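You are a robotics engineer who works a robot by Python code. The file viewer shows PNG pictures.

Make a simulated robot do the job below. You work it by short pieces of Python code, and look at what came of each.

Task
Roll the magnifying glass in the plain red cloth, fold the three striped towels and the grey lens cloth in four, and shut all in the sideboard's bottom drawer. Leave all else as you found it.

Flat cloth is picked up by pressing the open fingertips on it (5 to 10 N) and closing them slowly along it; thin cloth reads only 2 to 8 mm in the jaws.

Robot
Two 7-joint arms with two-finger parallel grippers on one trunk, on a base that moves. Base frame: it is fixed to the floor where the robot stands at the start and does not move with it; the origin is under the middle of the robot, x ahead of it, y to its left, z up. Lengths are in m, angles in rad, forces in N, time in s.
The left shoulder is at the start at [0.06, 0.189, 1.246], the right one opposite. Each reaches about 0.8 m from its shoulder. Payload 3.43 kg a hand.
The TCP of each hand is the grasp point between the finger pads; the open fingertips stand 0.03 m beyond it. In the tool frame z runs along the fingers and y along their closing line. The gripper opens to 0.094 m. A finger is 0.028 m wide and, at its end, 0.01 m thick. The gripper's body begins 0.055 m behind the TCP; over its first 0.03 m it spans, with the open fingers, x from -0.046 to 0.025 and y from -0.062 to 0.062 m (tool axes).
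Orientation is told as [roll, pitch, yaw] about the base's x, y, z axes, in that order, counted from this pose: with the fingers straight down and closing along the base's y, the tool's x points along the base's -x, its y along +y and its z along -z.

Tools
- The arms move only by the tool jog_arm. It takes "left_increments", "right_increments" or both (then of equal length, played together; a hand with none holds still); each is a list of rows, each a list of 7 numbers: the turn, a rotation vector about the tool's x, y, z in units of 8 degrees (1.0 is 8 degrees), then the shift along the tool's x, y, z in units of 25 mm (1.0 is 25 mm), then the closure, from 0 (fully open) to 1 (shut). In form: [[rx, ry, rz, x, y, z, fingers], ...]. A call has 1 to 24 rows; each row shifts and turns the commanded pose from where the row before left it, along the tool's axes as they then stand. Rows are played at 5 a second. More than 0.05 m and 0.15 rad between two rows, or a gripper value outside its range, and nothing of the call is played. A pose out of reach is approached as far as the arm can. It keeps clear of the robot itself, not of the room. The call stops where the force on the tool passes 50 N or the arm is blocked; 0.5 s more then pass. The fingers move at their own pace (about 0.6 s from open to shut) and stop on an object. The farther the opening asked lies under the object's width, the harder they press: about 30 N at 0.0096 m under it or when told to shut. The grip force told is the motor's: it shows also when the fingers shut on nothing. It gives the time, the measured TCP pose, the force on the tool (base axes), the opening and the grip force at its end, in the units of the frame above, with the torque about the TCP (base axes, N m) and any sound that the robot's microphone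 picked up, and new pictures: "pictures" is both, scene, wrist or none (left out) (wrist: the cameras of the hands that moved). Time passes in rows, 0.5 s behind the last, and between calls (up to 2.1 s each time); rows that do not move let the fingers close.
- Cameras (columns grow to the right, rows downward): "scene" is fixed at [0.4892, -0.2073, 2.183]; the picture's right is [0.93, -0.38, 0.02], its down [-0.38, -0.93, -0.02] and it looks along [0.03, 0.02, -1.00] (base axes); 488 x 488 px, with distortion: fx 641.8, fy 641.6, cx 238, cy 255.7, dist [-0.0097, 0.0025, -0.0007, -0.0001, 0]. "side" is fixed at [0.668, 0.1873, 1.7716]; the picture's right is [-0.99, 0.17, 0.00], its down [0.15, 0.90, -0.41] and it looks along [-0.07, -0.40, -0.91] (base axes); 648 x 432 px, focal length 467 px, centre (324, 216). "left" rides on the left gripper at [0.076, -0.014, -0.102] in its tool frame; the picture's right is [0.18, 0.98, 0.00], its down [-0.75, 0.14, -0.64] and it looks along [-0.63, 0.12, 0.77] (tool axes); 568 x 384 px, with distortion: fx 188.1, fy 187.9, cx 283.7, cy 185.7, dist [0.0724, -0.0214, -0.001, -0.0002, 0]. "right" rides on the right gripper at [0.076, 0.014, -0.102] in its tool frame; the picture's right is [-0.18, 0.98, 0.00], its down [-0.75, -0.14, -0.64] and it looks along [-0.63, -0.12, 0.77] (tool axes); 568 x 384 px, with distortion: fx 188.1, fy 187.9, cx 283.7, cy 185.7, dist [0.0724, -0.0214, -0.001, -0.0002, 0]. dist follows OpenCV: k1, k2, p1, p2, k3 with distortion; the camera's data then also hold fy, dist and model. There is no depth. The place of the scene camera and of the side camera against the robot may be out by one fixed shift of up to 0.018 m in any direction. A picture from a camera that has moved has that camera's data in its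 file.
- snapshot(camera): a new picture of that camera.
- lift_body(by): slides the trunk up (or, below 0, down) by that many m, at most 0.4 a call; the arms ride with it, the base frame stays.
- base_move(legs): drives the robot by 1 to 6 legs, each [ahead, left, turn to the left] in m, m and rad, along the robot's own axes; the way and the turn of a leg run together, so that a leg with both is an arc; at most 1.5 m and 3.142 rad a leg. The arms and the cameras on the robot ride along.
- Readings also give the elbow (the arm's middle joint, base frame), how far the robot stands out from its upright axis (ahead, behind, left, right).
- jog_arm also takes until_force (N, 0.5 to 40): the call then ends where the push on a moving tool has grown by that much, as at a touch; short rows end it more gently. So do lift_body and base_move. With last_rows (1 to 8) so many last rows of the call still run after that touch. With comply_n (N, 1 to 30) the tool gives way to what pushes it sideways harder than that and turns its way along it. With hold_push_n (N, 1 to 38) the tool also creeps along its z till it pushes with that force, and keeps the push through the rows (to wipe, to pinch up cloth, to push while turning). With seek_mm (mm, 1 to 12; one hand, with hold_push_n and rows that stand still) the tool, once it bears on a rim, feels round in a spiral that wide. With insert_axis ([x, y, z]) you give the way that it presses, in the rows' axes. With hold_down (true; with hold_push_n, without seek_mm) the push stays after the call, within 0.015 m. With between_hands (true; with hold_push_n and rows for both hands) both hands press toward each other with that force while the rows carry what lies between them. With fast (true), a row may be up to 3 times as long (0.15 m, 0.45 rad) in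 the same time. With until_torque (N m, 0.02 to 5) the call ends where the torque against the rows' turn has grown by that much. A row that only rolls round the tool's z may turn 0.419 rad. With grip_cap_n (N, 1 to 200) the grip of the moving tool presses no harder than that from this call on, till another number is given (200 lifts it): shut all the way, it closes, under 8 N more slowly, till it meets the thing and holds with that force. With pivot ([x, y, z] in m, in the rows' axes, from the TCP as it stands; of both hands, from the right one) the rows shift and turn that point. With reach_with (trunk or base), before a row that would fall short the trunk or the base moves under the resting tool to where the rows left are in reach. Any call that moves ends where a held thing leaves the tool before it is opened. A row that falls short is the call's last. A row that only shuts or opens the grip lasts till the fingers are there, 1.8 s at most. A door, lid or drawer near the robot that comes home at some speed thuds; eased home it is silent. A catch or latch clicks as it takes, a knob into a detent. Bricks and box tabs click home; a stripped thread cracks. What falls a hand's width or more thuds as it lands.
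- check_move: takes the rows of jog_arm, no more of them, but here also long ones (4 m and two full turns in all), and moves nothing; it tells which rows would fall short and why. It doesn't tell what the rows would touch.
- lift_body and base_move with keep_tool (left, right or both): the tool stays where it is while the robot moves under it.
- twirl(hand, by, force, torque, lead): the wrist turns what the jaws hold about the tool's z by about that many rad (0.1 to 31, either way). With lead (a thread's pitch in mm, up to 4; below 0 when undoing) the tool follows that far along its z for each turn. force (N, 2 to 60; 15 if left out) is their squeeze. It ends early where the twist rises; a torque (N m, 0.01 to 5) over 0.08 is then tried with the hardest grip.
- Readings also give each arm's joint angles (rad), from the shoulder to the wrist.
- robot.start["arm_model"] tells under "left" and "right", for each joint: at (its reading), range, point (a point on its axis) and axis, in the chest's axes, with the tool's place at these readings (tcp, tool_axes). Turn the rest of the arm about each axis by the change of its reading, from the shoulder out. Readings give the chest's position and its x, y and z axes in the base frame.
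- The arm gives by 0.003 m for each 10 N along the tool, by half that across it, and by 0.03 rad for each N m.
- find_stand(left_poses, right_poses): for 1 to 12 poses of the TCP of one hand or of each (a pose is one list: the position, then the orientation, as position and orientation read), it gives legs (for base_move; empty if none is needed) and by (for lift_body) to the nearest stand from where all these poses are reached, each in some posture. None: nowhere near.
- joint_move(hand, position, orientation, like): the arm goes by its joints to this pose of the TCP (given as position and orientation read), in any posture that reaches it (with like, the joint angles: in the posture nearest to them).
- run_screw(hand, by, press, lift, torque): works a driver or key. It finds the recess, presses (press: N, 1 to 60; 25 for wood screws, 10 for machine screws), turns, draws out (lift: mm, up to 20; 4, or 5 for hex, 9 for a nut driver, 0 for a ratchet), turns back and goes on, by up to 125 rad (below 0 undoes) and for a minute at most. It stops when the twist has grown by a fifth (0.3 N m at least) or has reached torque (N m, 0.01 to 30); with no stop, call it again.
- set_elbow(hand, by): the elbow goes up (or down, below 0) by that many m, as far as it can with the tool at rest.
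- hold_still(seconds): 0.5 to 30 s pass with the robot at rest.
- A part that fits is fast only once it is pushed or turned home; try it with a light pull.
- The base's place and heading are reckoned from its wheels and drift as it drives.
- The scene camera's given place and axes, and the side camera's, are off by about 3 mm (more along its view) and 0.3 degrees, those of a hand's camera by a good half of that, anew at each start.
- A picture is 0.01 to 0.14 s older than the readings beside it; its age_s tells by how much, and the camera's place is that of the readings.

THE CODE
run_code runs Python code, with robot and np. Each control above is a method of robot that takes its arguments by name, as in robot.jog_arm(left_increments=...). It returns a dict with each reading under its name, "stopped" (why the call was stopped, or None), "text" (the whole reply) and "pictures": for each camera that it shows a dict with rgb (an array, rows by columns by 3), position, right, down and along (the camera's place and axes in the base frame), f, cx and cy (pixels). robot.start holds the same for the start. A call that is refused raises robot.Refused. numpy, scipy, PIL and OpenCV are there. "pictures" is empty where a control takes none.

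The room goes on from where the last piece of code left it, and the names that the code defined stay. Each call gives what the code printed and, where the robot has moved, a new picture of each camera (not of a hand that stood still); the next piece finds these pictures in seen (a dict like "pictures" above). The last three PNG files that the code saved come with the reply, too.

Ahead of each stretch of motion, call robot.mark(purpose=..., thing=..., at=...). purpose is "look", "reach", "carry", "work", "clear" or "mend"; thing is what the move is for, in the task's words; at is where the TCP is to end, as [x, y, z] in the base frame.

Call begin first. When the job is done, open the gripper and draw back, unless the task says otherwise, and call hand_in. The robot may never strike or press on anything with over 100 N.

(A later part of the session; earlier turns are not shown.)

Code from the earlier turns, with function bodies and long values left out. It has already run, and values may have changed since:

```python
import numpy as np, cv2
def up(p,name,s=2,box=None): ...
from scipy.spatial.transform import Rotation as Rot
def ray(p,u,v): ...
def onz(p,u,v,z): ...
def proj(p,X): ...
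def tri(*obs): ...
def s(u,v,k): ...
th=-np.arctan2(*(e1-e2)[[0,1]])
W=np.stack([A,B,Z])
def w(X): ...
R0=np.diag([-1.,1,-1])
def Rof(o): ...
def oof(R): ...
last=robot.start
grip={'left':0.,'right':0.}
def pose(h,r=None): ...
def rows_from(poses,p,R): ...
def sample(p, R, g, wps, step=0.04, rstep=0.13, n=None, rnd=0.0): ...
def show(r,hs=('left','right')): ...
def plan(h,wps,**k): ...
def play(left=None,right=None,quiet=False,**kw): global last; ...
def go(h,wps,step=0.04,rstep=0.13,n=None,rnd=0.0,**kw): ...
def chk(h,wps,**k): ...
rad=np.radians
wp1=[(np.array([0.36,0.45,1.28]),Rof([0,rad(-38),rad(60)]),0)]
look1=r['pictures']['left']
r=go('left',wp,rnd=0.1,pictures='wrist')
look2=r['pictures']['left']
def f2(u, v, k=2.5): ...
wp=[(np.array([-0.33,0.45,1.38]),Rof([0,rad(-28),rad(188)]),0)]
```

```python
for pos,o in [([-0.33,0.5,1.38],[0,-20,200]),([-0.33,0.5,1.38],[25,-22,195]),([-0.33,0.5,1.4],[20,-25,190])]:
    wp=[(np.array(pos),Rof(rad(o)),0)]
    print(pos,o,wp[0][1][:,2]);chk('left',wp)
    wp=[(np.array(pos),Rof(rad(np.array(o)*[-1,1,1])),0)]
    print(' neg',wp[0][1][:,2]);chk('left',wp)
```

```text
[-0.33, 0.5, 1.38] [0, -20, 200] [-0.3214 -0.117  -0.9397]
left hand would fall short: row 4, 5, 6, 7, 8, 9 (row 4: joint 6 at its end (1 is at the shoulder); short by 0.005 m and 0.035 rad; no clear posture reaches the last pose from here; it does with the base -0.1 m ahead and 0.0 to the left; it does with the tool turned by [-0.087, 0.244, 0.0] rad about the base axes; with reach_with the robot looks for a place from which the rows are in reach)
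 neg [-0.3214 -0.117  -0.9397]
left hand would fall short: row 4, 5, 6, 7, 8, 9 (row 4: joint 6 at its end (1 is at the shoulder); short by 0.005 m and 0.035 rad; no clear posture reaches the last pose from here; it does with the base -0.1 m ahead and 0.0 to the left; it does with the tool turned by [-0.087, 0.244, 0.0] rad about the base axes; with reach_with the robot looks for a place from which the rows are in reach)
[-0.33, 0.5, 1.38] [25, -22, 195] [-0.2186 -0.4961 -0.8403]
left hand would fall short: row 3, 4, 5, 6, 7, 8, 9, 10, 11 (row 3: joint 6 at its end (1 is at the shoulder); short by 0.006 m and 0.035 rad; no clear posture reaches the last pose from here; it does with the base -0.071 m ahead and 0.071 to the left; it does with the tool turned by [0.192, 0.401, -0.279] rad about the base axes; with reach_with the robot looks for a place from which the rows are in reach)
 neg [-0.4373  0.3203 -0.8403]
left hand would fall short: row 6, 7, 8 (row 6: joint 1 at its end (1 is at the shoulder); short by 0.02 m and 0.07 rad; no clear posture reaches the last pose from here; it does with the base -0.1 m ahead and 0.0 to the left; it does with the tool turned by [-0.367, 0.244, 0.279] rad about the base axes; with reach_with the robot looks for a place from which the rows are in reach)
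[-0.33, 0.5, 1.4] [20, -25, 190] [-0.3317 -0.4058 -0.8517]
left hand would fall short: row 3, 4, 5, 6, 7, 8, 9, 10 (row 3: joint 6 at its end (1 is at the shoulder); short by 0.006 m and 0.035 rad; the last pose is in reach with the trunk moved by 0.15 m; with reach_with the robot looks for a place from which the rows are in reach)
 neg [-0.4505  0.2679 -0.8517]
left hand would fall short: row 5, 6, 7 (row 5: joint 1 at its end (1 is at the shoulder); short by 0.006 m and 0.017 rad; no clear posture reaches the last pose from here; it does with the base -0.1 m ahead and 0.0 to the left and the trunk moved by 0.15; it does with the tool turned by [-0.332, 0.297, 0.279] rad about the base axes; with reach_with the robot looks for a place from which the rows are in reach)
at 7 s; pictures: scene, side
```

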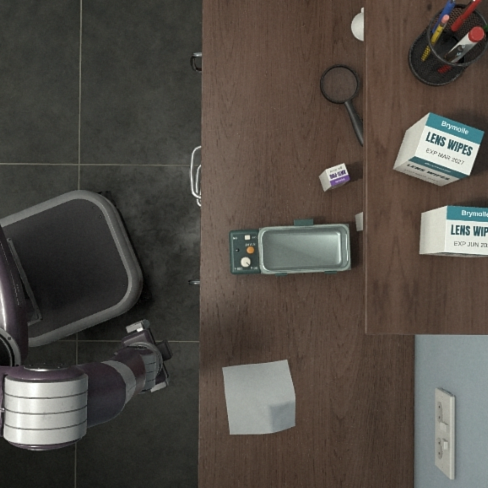

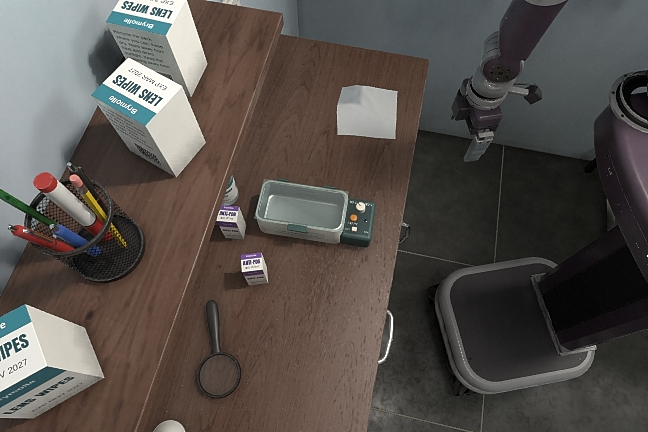

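```python
AM=robot.start['arm_model']
from scipy.optimize import least_squares
def fk(h,q,allp=False):
    m=AM[h];R=np.eye(3);t=np.zeros(3);pts=[]
    for i in range(7):
        pt=np.array(m['point'][i]);pts.append(R@pt+t)
        Ri=Rot.from_rotvec(np.array(m['axis'][i])/np.linalg.norm(m['axis'][i])*(q[i]-m['at'][i])).as_matrix()
        t=t+R@(pt-Ri@pt);R=R@Ri
    p=R@np.array(m['tcp'])+t;Q=R@np.array(m['tool_axes']).T
    return (p,Q,np.array(pts)) if allp else (p,Q)
def fkb(h,q,r=None):
    r=r or last;C=np.array(r['chest axes']).T;p,Q=fk(h,q);return C@p+np.array(r['chest position']),C@Q
p,Q=fkb('left',last['left_joint angles']);print(p,oof(Q),pose('left')[0])
for q in ([2.15,-0.05,0.3,1.6,-0.9,0.7,0.998],[2.15,-0.05,0.3,1.6,-0.9,0.7,0.3],[2.15,-0.05,0.3,1.6,-0.9,0.7,1.7],[2.15,-0.05,0.3,1.6,-0.3,0.5,1.7]):
    p,Q=fkb('left',q);print(w(p),np.degrees(oof(Q)),'z',w(Q[:,2]),'cam',w(Q@[-.63,.12,.77]))
print(w(np.array(look2['along'])))
```

```text
[-0.1222  0.581   1.3604] [-0.0031 -0.7825  2.4078] [-0.1201  0.5796  1.3611]
[-0.4616  0.371   1.3856] [ 16.2164 -51.5668 141.7653] z [-0.7994 -0.0689 -0.5969] cam [-0.9984 -0.0668  0.0547]
[-0.4616  0.371   1.3856] [ 46.8372 -29.2465  96.7516] z [-0.7994 -0.0689 -0.5969] cam [-0.9369  0.3475 -0.0754]
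[-0.4616  0.371   1.3856] [ -32.0223  -45.2522 -156.4987] z [-0.7994 -0.0689 -0.5969] cam [-0.8797 -0.4766 -0.057 ]
[-0.4357  0.4433  1.3679] [ -45.8545  -11.2135 -146.3382] z [-0.6729  0.2837 -0.6832] cam [-0.7992 -0.3568 -0.488 ]
[-0.9712  0.2174 -0.0971]
at 7 s; pictures: none, as the robot has not moved
```

```python
p,Q=fkb('left',[2.15,-0.05,0.3,1.6,-0.6,0.6,1.95]);print(w(Q@[-.63,.12,.77]))
wp=[(p,Q,0)]
c=robot.check_move(left_increments=plan('left',wp));print(c['text'])
if 'every row' in c['text']:
    robot.mark(purpose='look',thing='striped towels and red cloth',at=p.tolist())
    r=go('left',wp,pictures='wrist')
    look3=r['pictures']['left']
    up(look3['rgb'][::-1,::-1],'a.png',2.5)
```

```text
[-0.7618 -0.514  -0.3995]
every row is in reach
t 9.9 stopped None base [-0.0014, 0.0005, 0.002] chest z 1.2455
  left W [-0.448   0.4074  1.3688] o [-0.775 -0.325 -2.422] F [0.6, -0.8, -0.5] gap 0.0941 gf 0.0
at 10 s; pictures: scene, left, side, a.png
```

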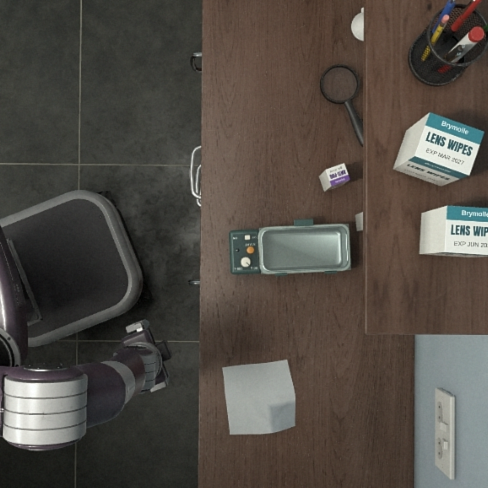

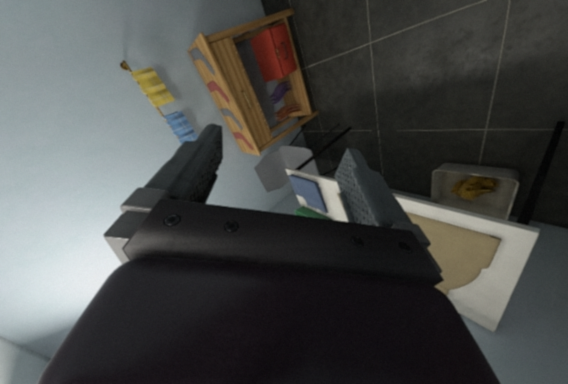

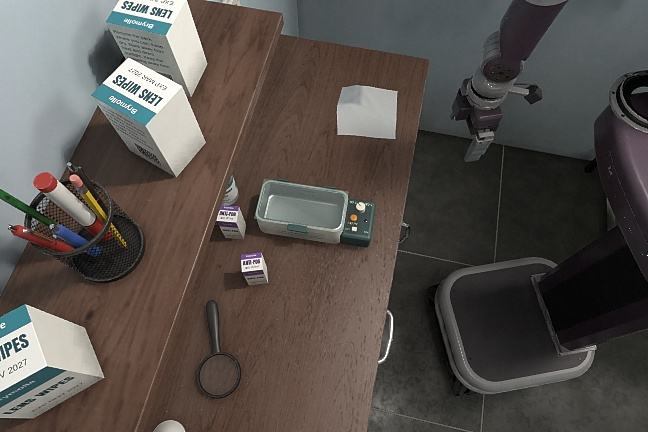

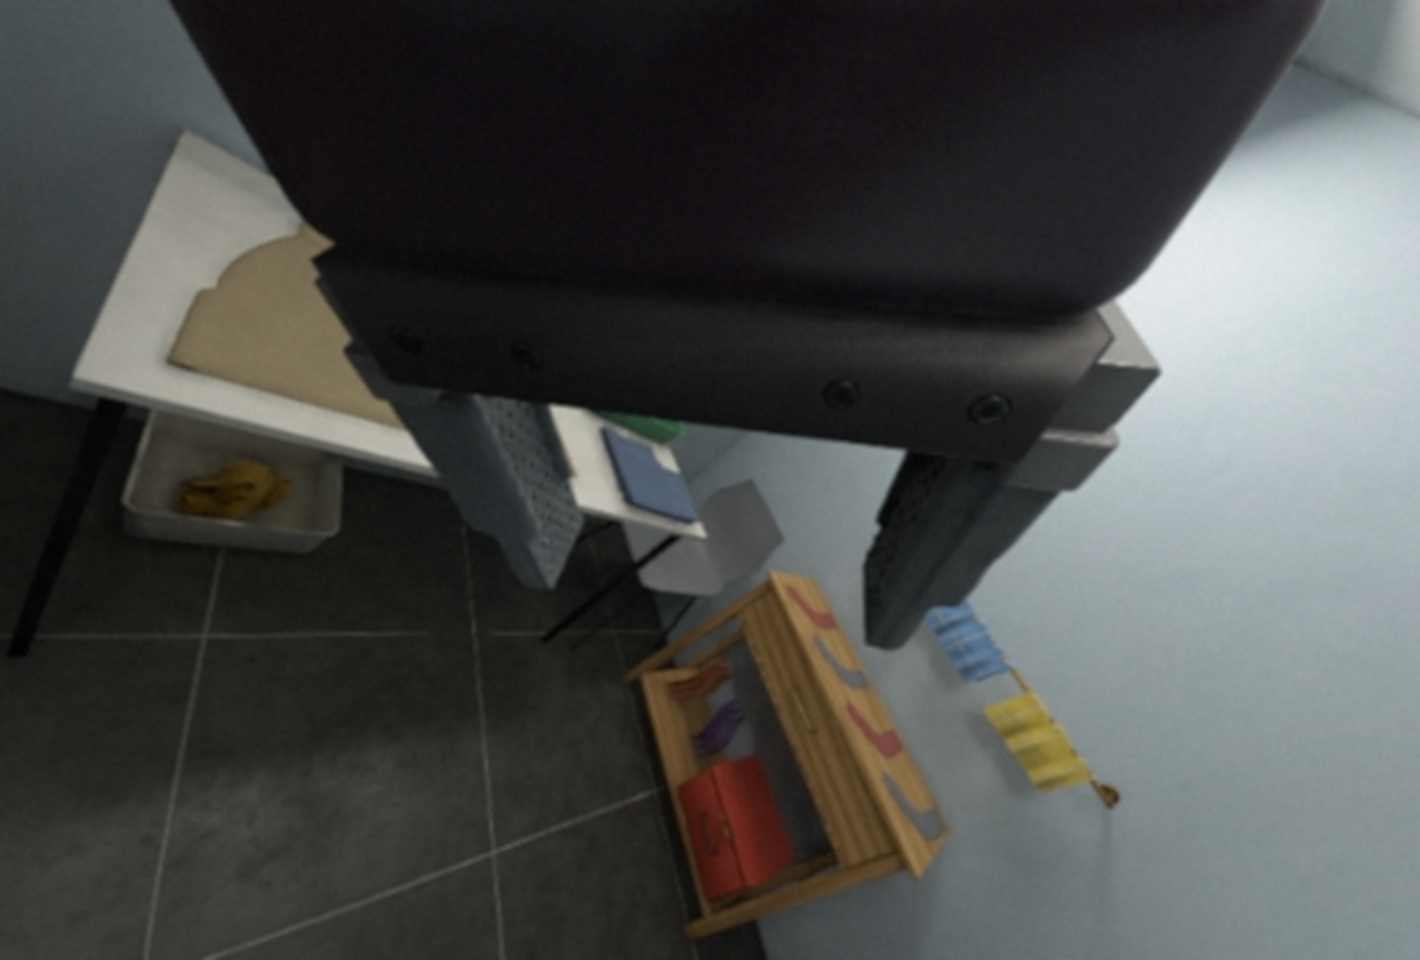

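```python
up(look3['rgb'][::-1,::-1],'a.png',9,(350,220,470,340))
X,e=tri((look2,*f2(683,487)),(look3,*f2(1108,795)));print(w(X),e)
X,e=tri((look2,*f2(676,618)),(look3,*f2(920,875)));print(w(X),e)
X,e=tri((look2,*f2(398,606)),(look3,*f2(772,573)));print(w(X),e)
for nm,uv,z in [('white corner',(72,383),0.75),('white corner',(188,131),0.75),('white corner',(706,536),0.75),('leg',(18,653),0),('leg',(545,639),0),('stand leg',(628,682),0),('stand leg',(690,935),0)]:
    print(nm,w(onz(look3,*f2(*uv),z)))
up(look1['rgb'][::-1,::-1],'b.png',6,(400,170,568,384))
```

```text
[-1.8782  0.7318  1.2279] [0.0015, 0.0015]
[-1.7239  0.7411  0.8007] [0.0005, 0.0005]
[-1.7323 -0.0742  0.7966] [0.0065, 0.0065]
white corner [-0.3071 -0.1859  0.75  ]
white corner [-0.3037 -0.9027  0.75  ]
white corner [-1.5005 -0.2011  0.75  ]
leg [-0.3338 -0.2178  0.    ]
leg [-1.4246 -0.2297 -0.    ]
stand leg [-1.768  -0.0448  0.    ]
stand leg [-1.7638  0.7217  0.    ]
at 10 s; pictures: a.png, b.png
```

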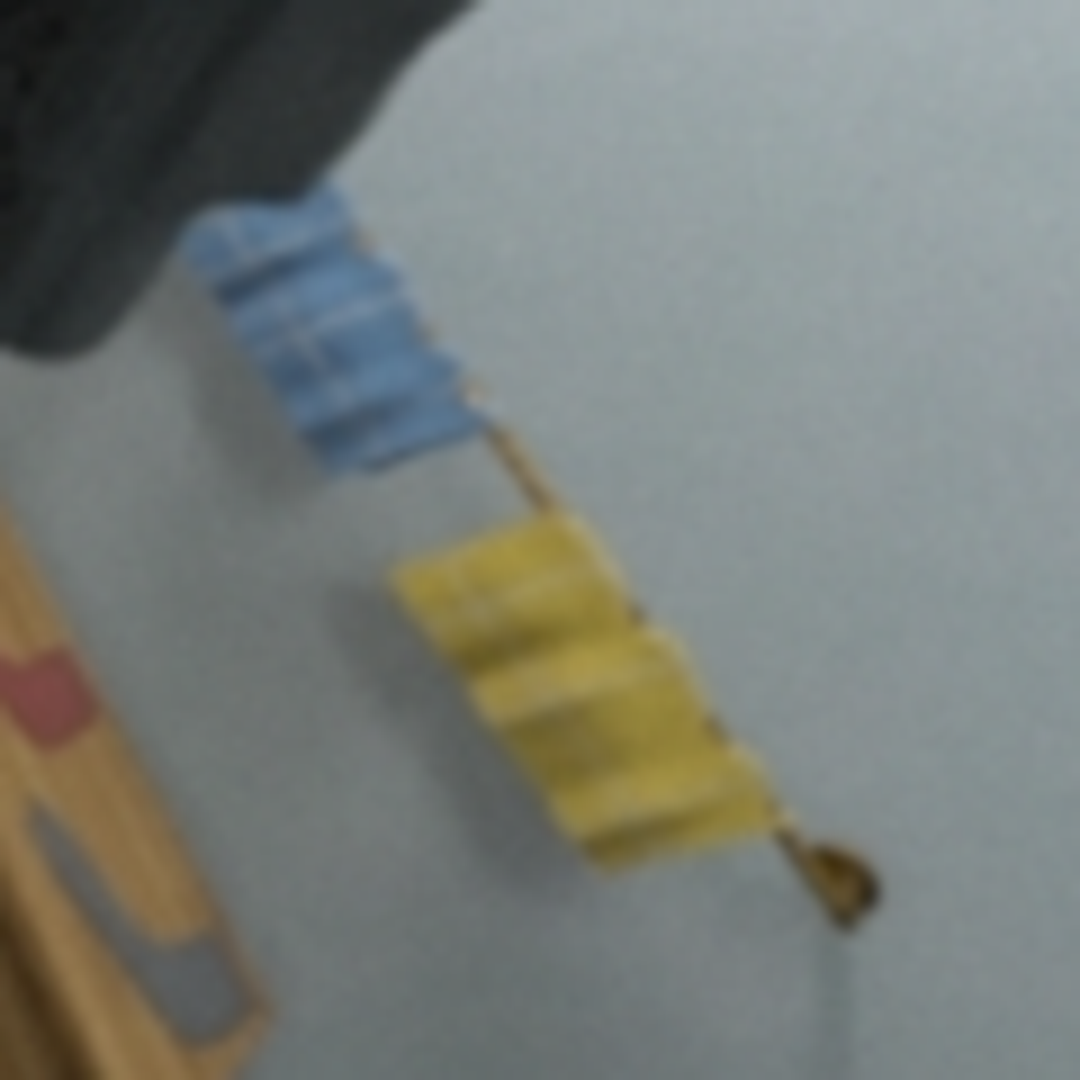

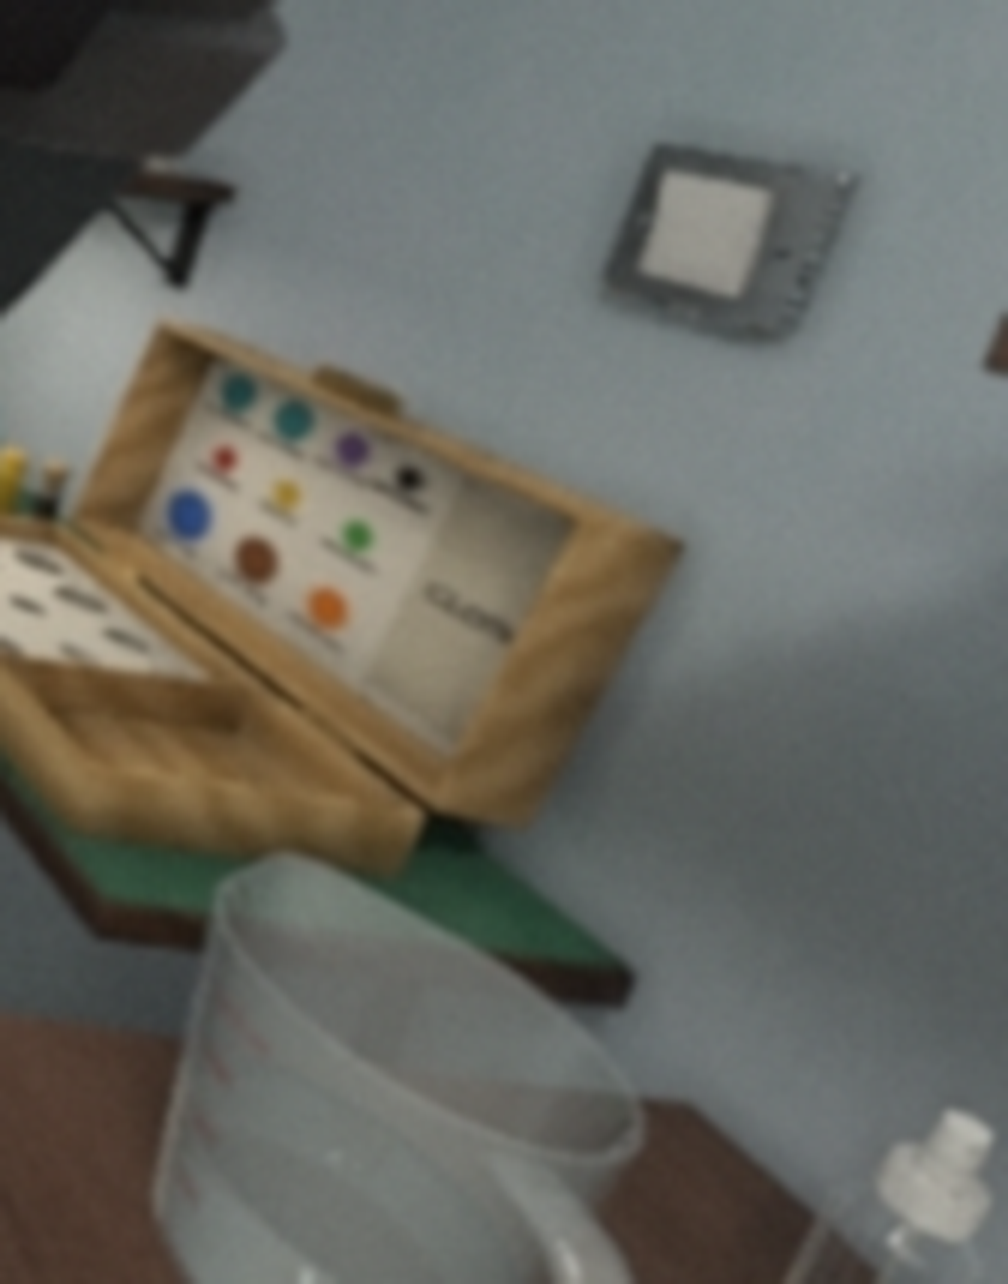

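```python
def ik(h,p,Q,q0,r=None,reg=0.01):
    lo,hi=np.array(AM[h]['range']).T;q0=np.clip(q0,lo+0.03,hi-0.03)
    def f(q):
        a,b=fkb(h,q,r);return np.r_[(a-p)*10,Rot.from_matrix(b.T@Q).as_rotvec()*2,reg*(q-q0)]
    s_=least_squares(f,q0,bounds=(lo+0.02,hi-0.02));e=f(s_.x)
    return s_.x,np.linalg.norm(e[:3])/10,np.linalg.norm(e[3:6])/2
def both(wl,wr,step=0.04,rstep=0.13,rnd=0.0,**kw):
    n=max(len(plan('left',wl,step=step,rstep=rstep,rnd=rnd)),len(plan('right',wr,step=step,rstep=rstep,rnd=rnd)))
    return dict(left=plan('left',wl,step=step,rstep=rstep,rnd=rnd,n=n),right=plan('right',wr,step=step,rstep=rstep,rnd=rnd,n=n))
def chk2(d):
    r=robot.check_move(**{h+'_increments':v[:24] for h,v in d.items()});print(len(list(d.values())[0]),r['text']);return 'every row' in r['text']
pl=np.array([0.42,0.2,1.33]);Ql=Rof([0,rad(-45),rad(0)])
qe,e1_,e2_=ik('left',pl,Ql,[0,0.2,0.4,1.6,0,0.5,0]);print(qe,e1_,e2_)
qs=np.array(last['left_joint angles'])
wl=[(*fkb('left',qs+(qe-qs)*t),0) for t in np.linspace(0,1,9)[1:]]
wr=[(np.array([0.42,-0.2,1.3]),Rof([0,rad(-45),0]),0)]
d=both(wl,wr,step=0.047,rstep=0.145)
if chk2(d):
    robot.mark(purpose='look',thing='red cloth and striped towels',at=pl.tolist())
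    r=play(**d,pictures='wrist')
    look4=r['pictures']
    up(look4['left']['rgb'][::-1,::-1],'a.png',2.5)
```

```text
[ 0.0417 -0.2942  0.1098  2.2019  0.0851  0.3422 -0.1107] 6.132262708300202e-06 3.9102173858680124e-05
25 every row is in reach
t 15.9 stopped None base [-0.0014, 0.0005, 0.002] chest z 1.2525
  left W [0.3099 0.3437 1.3294] o [ 0.009 -0.782 -0.01 ] F [-1.1, 0.5, 1.2] gap 0.0941 gf 0.2
  right W [ 0.4651 -0.0209  1.3002] o [ 0.001 -0.785 -0.007] F [0.7, -0.6, 0.8] gap 0.0941 gf 0.0
at 16 s; pictures: scene, right, left, side, a.png
```

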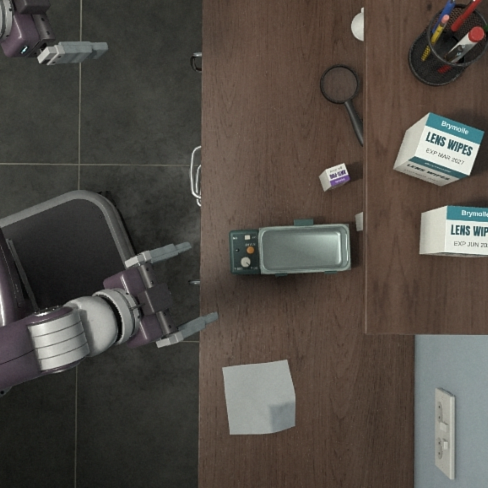

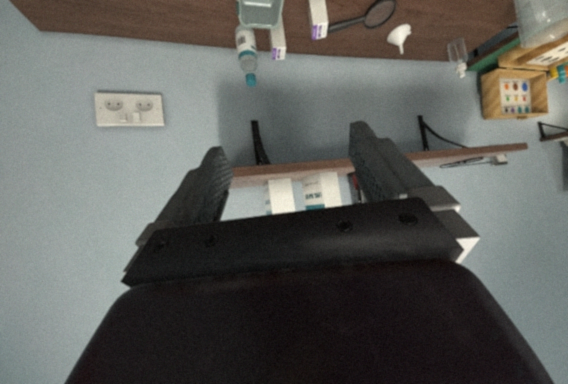

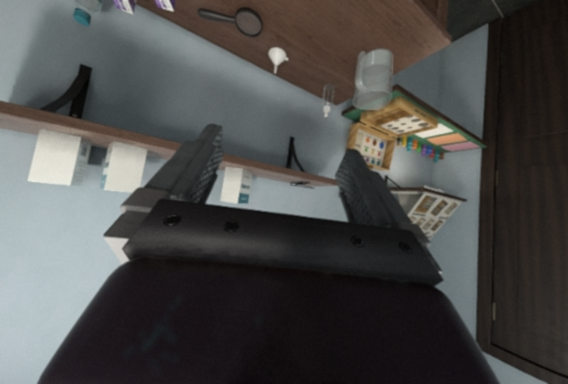

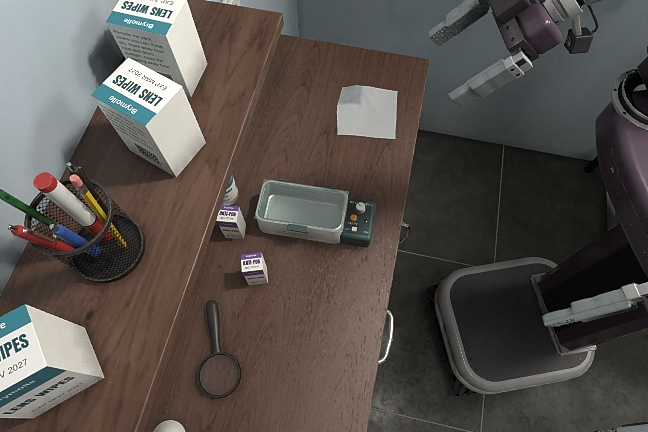

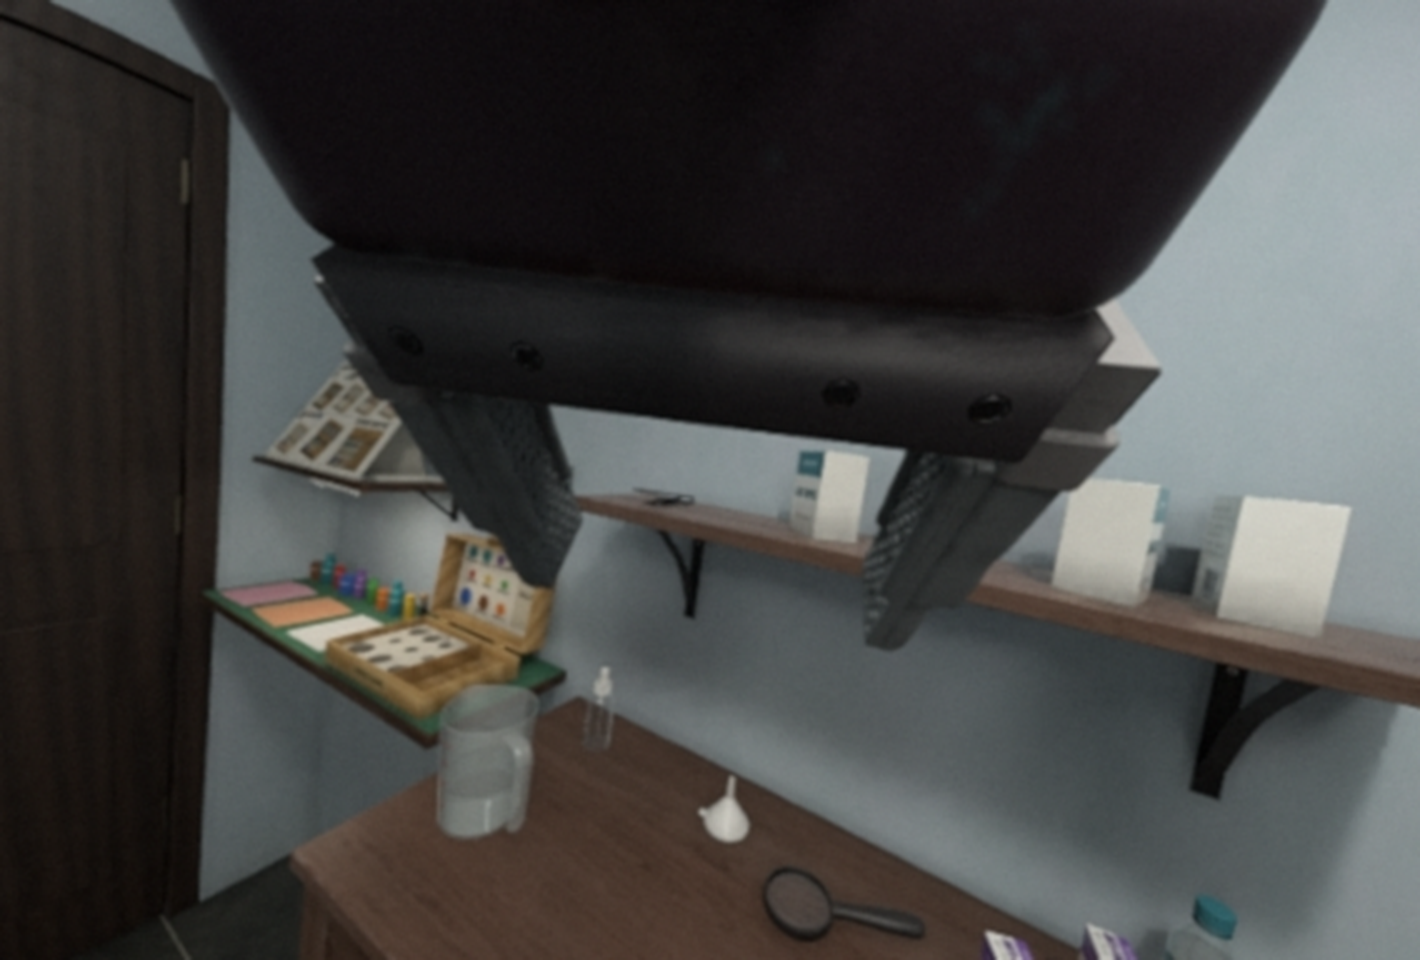

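```python
def bw(a,b,z=0): return W.T@np.array([a,b,z],float)
def legs_to(targets):
    x,y,h=last['robot x, y, heading'];L=[]
    for (a,b,hh) in targets:
        X=bw(a,b);d=np.array([X[0]-x,X[1]-y]);t=(hh-h+np.pi)%(2*np.pi)-np.pi
        d=np.array([[np.cos(h),np.sin(h)],[-np.sin(h),np.cos(h)]])@d
        if abs(t)>1e-4: d=np.linalg.solve(np.array([[np.sin(t),-(1-np.cos(t))],[1-np.cos(t),np.sin(t)]])/t,d)
        L.append([float(d[0]),float(d[1]),float(t)]);x,y,h=X[0],X[1],hh
    return L
def drive(targets,**k):
    global last
    L=legs_to(targets);print(np.array(L));last=robot.base_move(legs=L,**k);show(last);x,y,h=last['robot x, y, heading'];print('base W',w(np.array([x,y,0]))[:2],h-th);return last
def snap(c):
    r=robot.snapshot(camera=c);return r['pictures'][c]
robot.mark(purpose='look',thing='red cloth and striped towels',at=bw(-1.17,0.2,1.33).tolist())
r=drive([(-0.12,0.3,0.0),(-0.75,0.4,th+np.pi)])
look5={c:snap(c) for c in('left','right')}
up(look5['left']['rgb'][::-1,::-1],'a.png',2.5);up(look5['right']['rgb'][::-1,::-1],'b.png',2.5)
print(r['pictures']['scene']['position'])
```

```text
[[ 0.0073  0.3226 -0.002 ]
 [ 0.3114  0.8367  2.7438]]
t 24.7 stopped None base [-0.5464, 0.6595, 2.73] chest z 1.2525
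  left W [-1.1769  0.2055  1.3292] o [ 0.002 -0.782  2.726] F [-0.3, -1.5, 1.4] gap 0.0941 gf 0.1
  right W [-1.174   0.6015  1.2999] o [ 0.003 -0.787  2.725] F [-0.1, 1.1, 0.9] gap 0.0941 gf 0.2
  ! cut short: leg 2
base W [-0.7592  0.3964] 3.1277490789990483
[ 0.4891 -0.2073  2.183 ]
at 25 s; pictures: scene, right, left, side, a.png, b.png
```

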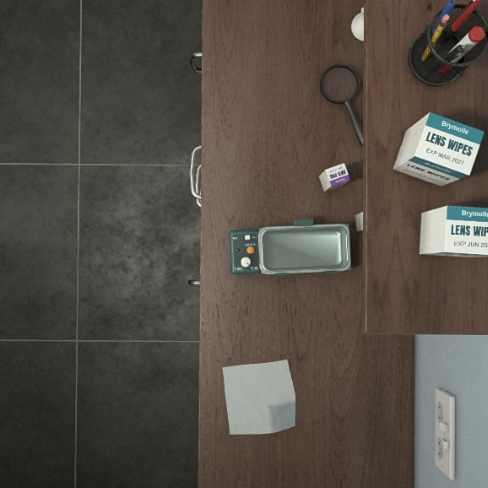

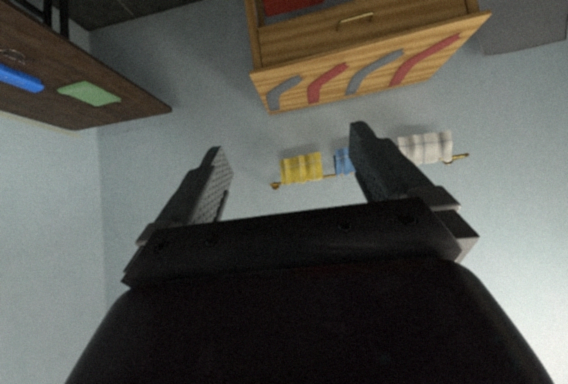

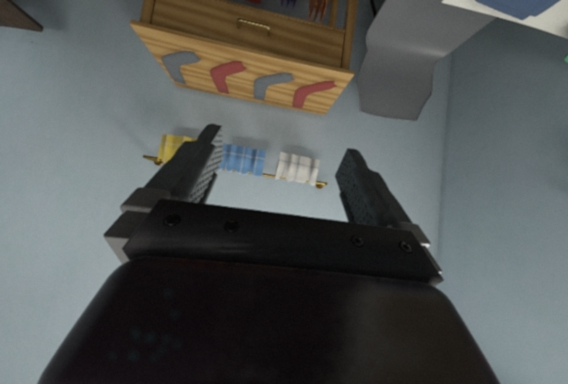

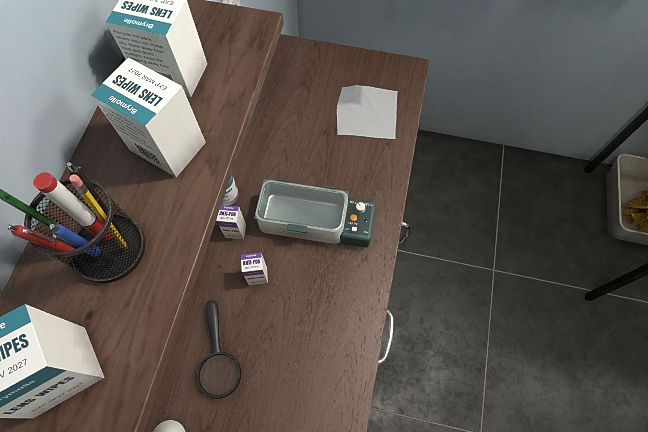

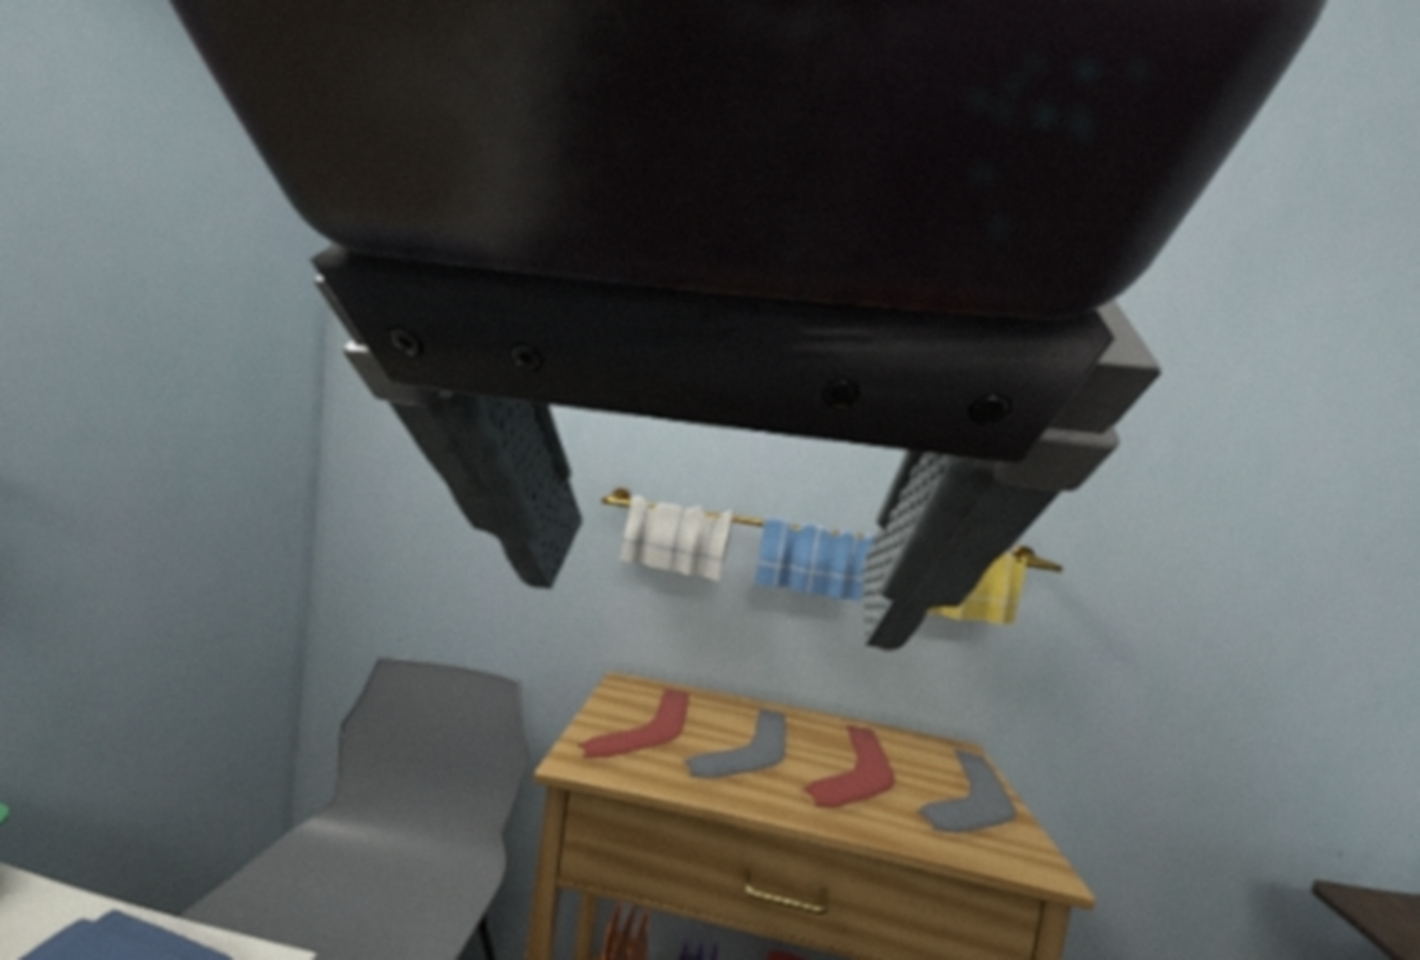

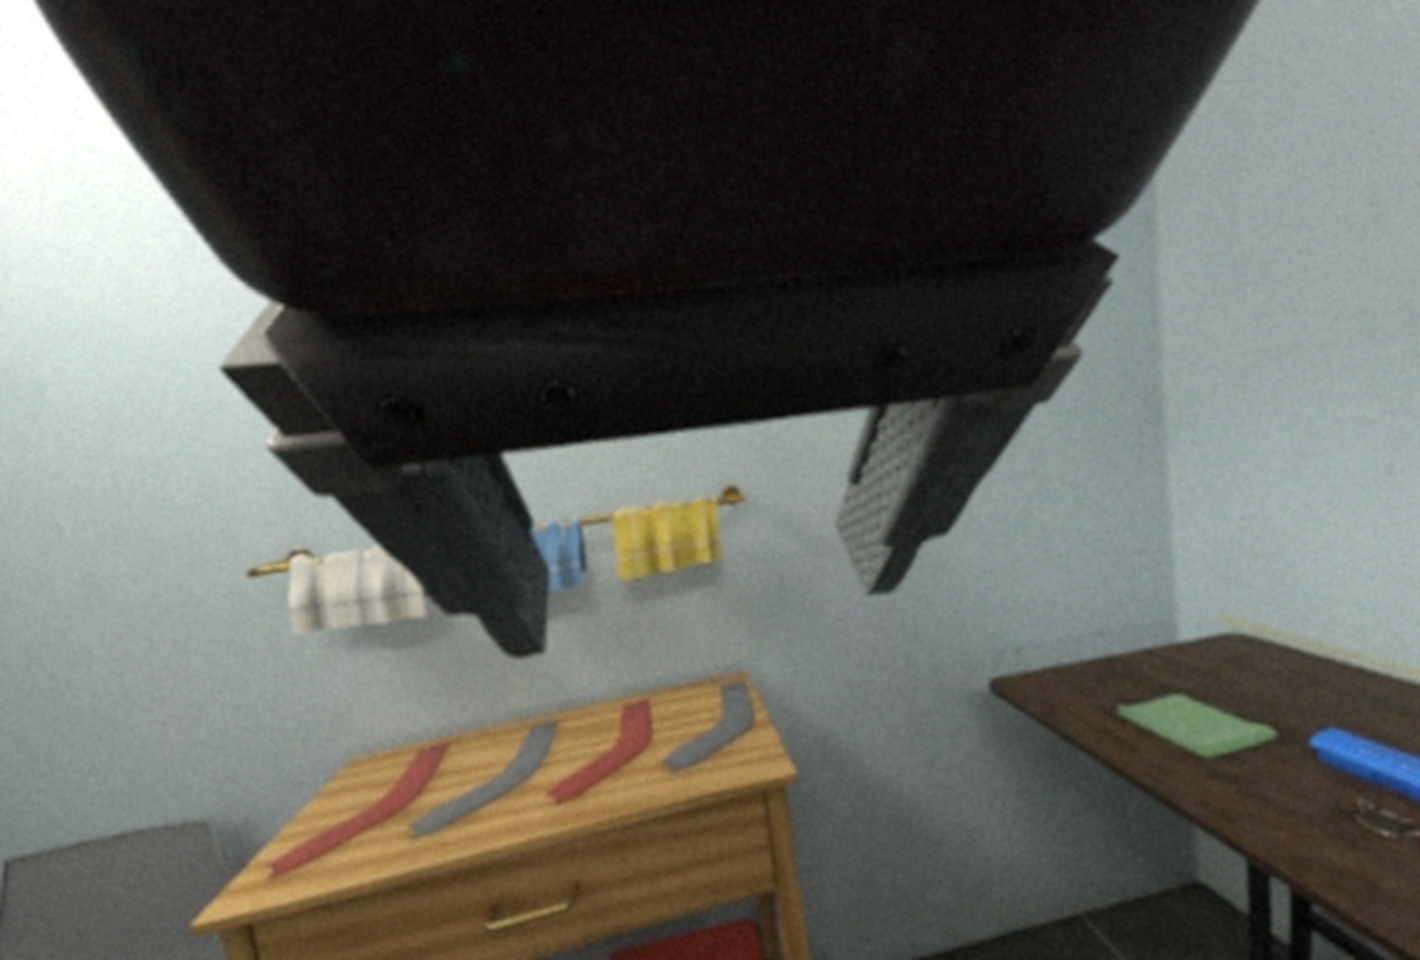

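```python
print(r['text'])
def RW(yaw,pitch=0,roll=0): # orientation in the sideboard frame, degrees
    return Rof([rad(roll),rad(pitch),rad(yaw)+th])
for a,b in [((603,501),(248,574)),((1061,568),(746,497)),((536,774),(193,928)),((1095,904),(798,774)),((607,673),(350,759)),((981,746),(748,675)),((621,560),(293,633)),((1012,623),(721,561))]:
    X,e=tri((look5['left'],*f2(*a)),(look5['right'],*f2(*b)));print(w(X),e)
wp=[(bw(-1.05,-0.02,1.33),RW(258,-27),0)]
chk('left',wp)
```

```text
time: 24.7
left_position: [-1.0054, 0.6453, 1.3292]
left_orientation: [0.002, -0.782, 2.726]
left_force: [-0.3, -1.5, 1.4]
left_wrist_torque: [0.06, -0.2, -0.08]
left_finger_gap: 0.0941
left_gripper_force: 0.1
left_joint angles: [0.04, -0.328, 0.162, 2.203, 0.098, 0.325, -0.124]
left_elbow: [-0.6329, 0.4939, 1.5648]
right_position: [-0.8494, 1.0093, 1.2999]
right_orientation: [0.003, -0.787, 2.725]
right_force: [-0.1, 1.1, 0.9]
right_wrist_torque: [-0.14, -0.09, 0.08]
right_finger_gap: 0.0941
right_gripper_force: 0.2
right_joint angles: [0.047, -0.304, 0.202, 2.258, 0.157, 0.202, -0.183]
right_elbow: [-0.4968, 0.843, 1.5661]
trunk travel left (down, up): [-0.825, 0.165]
robot x, y, heading: [-0.5464, 0.6595, 2.73]
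stands out: [0.45, 0.26, 0.26, 0.27]
chest position: [-0.5432, 0.6588, 1.2525]
chest axes: [[-0.9172, 0.3985, -0.0001], [-0.3985, -0.9172, 0.0004], [0.0001, 0.0004, 1.0]]
cut short: leg 2
[-1.9888 -0.094   1.2079] [0.0013, 0.0013]
[-2.0181  0.7967  1.2056] [0.0002, 0.0002]
[-1.7593 -0.0765  0.7814] [0.0029, 0.0029]
[-1.7642  0.7675  0.7742] [0.0004, 0.0004]
[-2.1091 -0.0764  0.7839] [0.0003, 0.0003]
[-2.1127  0.7669  0.7781] [0.0035, 0.0035]
[-1.9731 -0.0378  1.0958] [0.0007, 0.0007]
[-1.9989  0.7229  1.0871] [0.004, 0.004]
every row is in reach
at 25 s; pictures: scene, side
```

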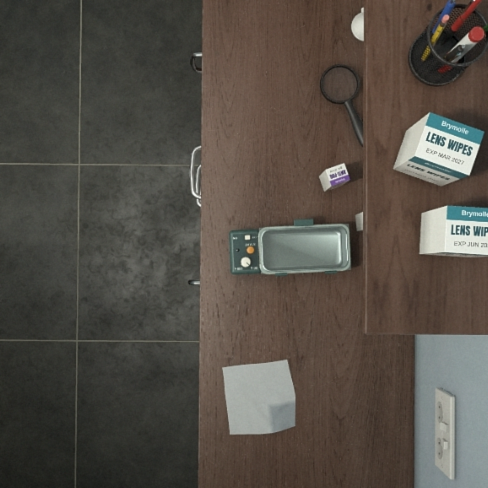

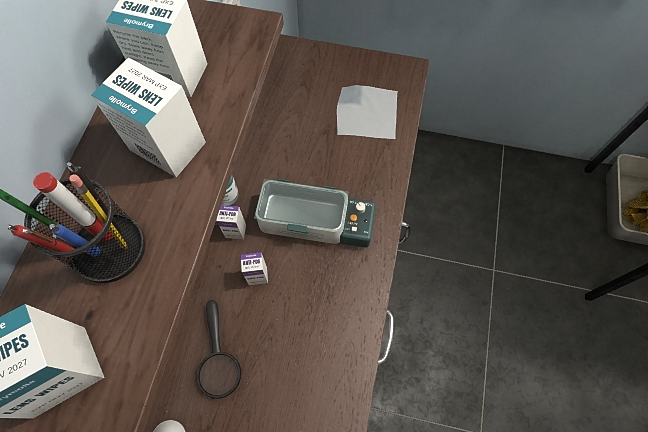

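```python
wp=[(bw(-1.05,0.0,1.33),RW(255,-25),0)]
robot.mark(purpose='look',thing='red cloth',at=wp[0][0].tolist())
r=go('left',wp,pictures='wrist')
look6=r['pictures']['left']
up(look6['rgb'][::-1,::-1],'a.png',2.5)
```

```text
t 27.5 stopped None base [-0.5464, 0.6595, 2.73] chest z 1.2524
  left W [-1.0505 -0.0008  1.3295] o [-0.002 -0.431 -2.232] F [0.3, -0.4, 0.1] gap 0.0941 gf 0.0
at 27 s; pictures: scene, left, side, a.png
```

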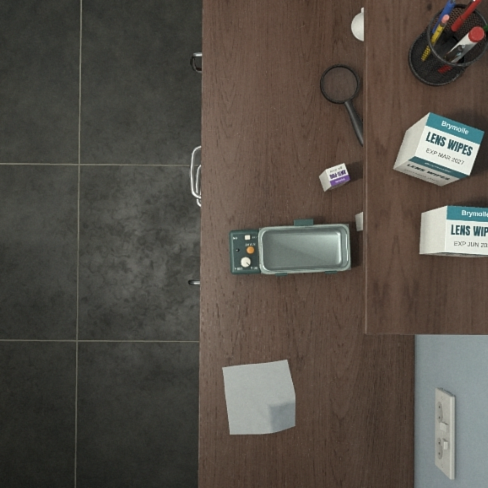

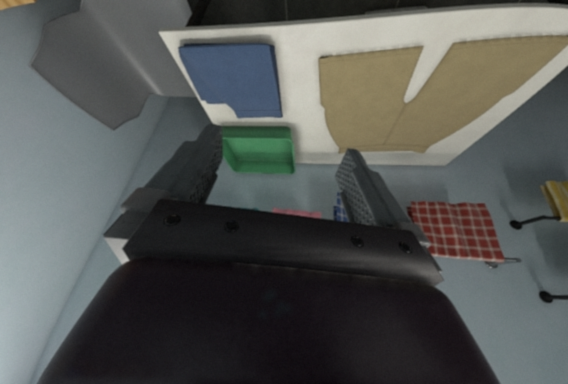

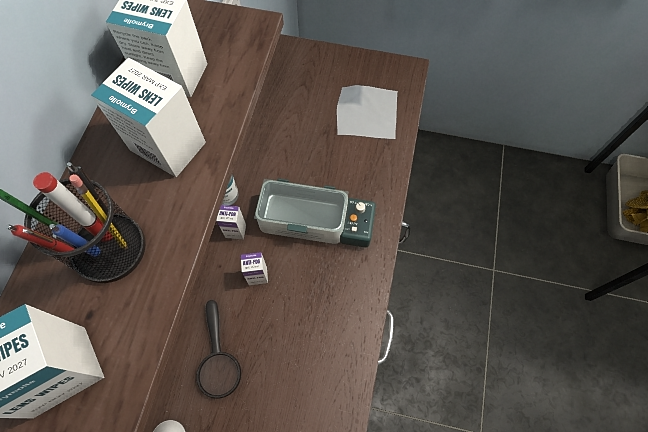

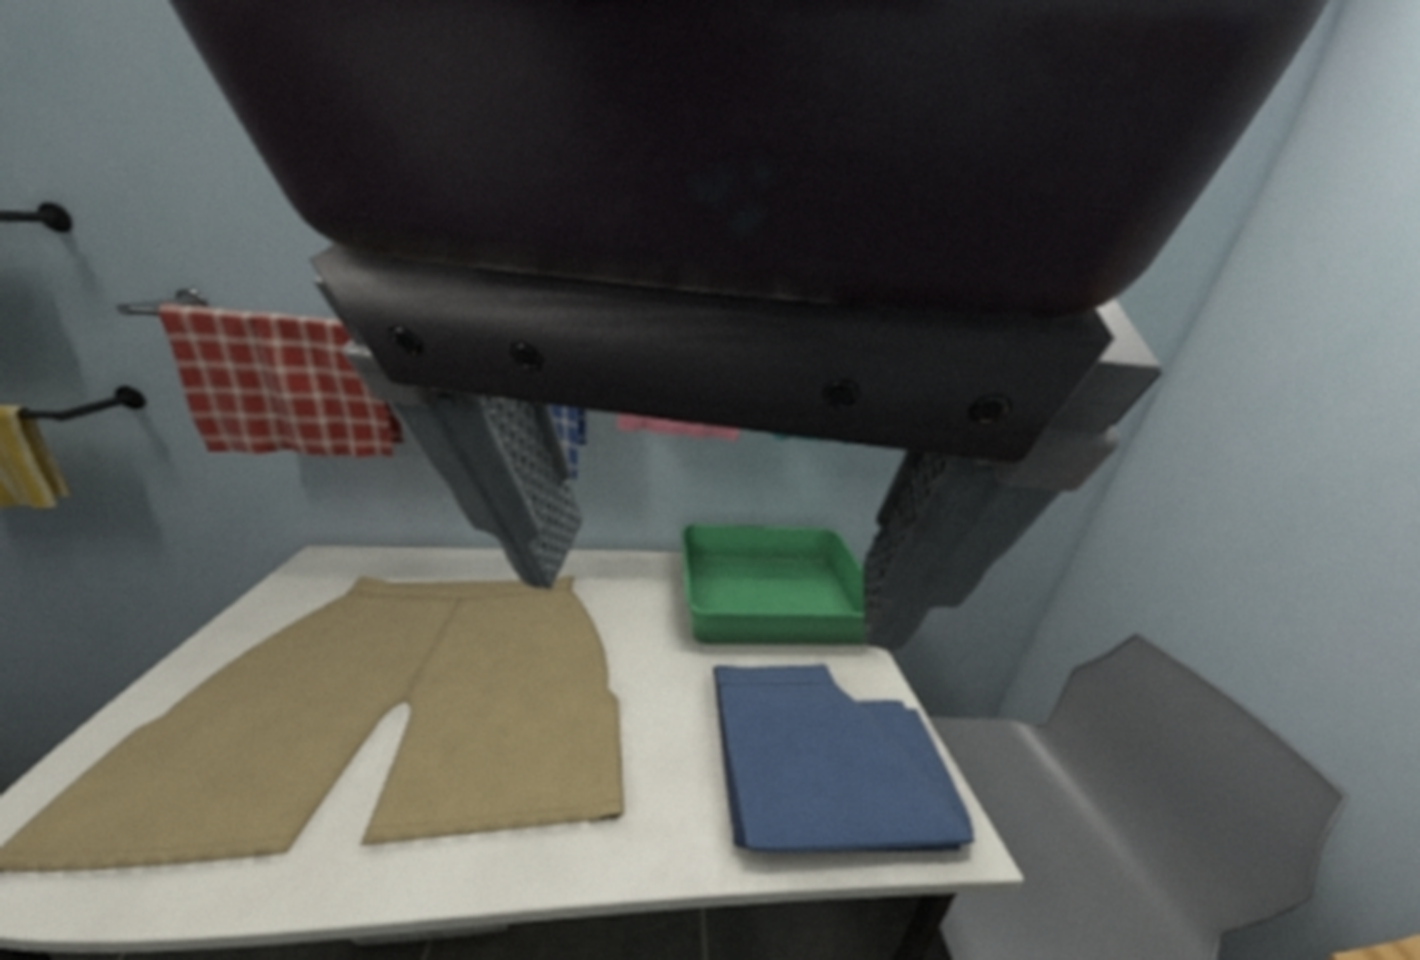

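```python
wp=[(bw(-0.82,-0.12,1.3),RW(288,-50),0)]
c=robot.check_move(left_increments=plan('left',wp));print(c['text'])
if 'every row' in c['text']:
    robot.mark(purpose='look',thing='red cloth and striped towels',at=wp[0][0].tolist())
    r=go('left',wp,pictures='wrist')
    look7=r['pictures']['left']
    up(look7['rgb'][::-1,::-1],'a.png',2.5)
```

```text
every row is in reach
t 29.4 stopped None base [-0.5464, 0.6595, 2.73] chest z 1.2524
  left W [-0.8198 -0.1202  1.3002] o [-0.005 -0.873 -1.653] F [0.5, 0.3, 0.2] gap 0.0941 gf 0.2
at 29 s; pictures: scene, left, side, a.png
```

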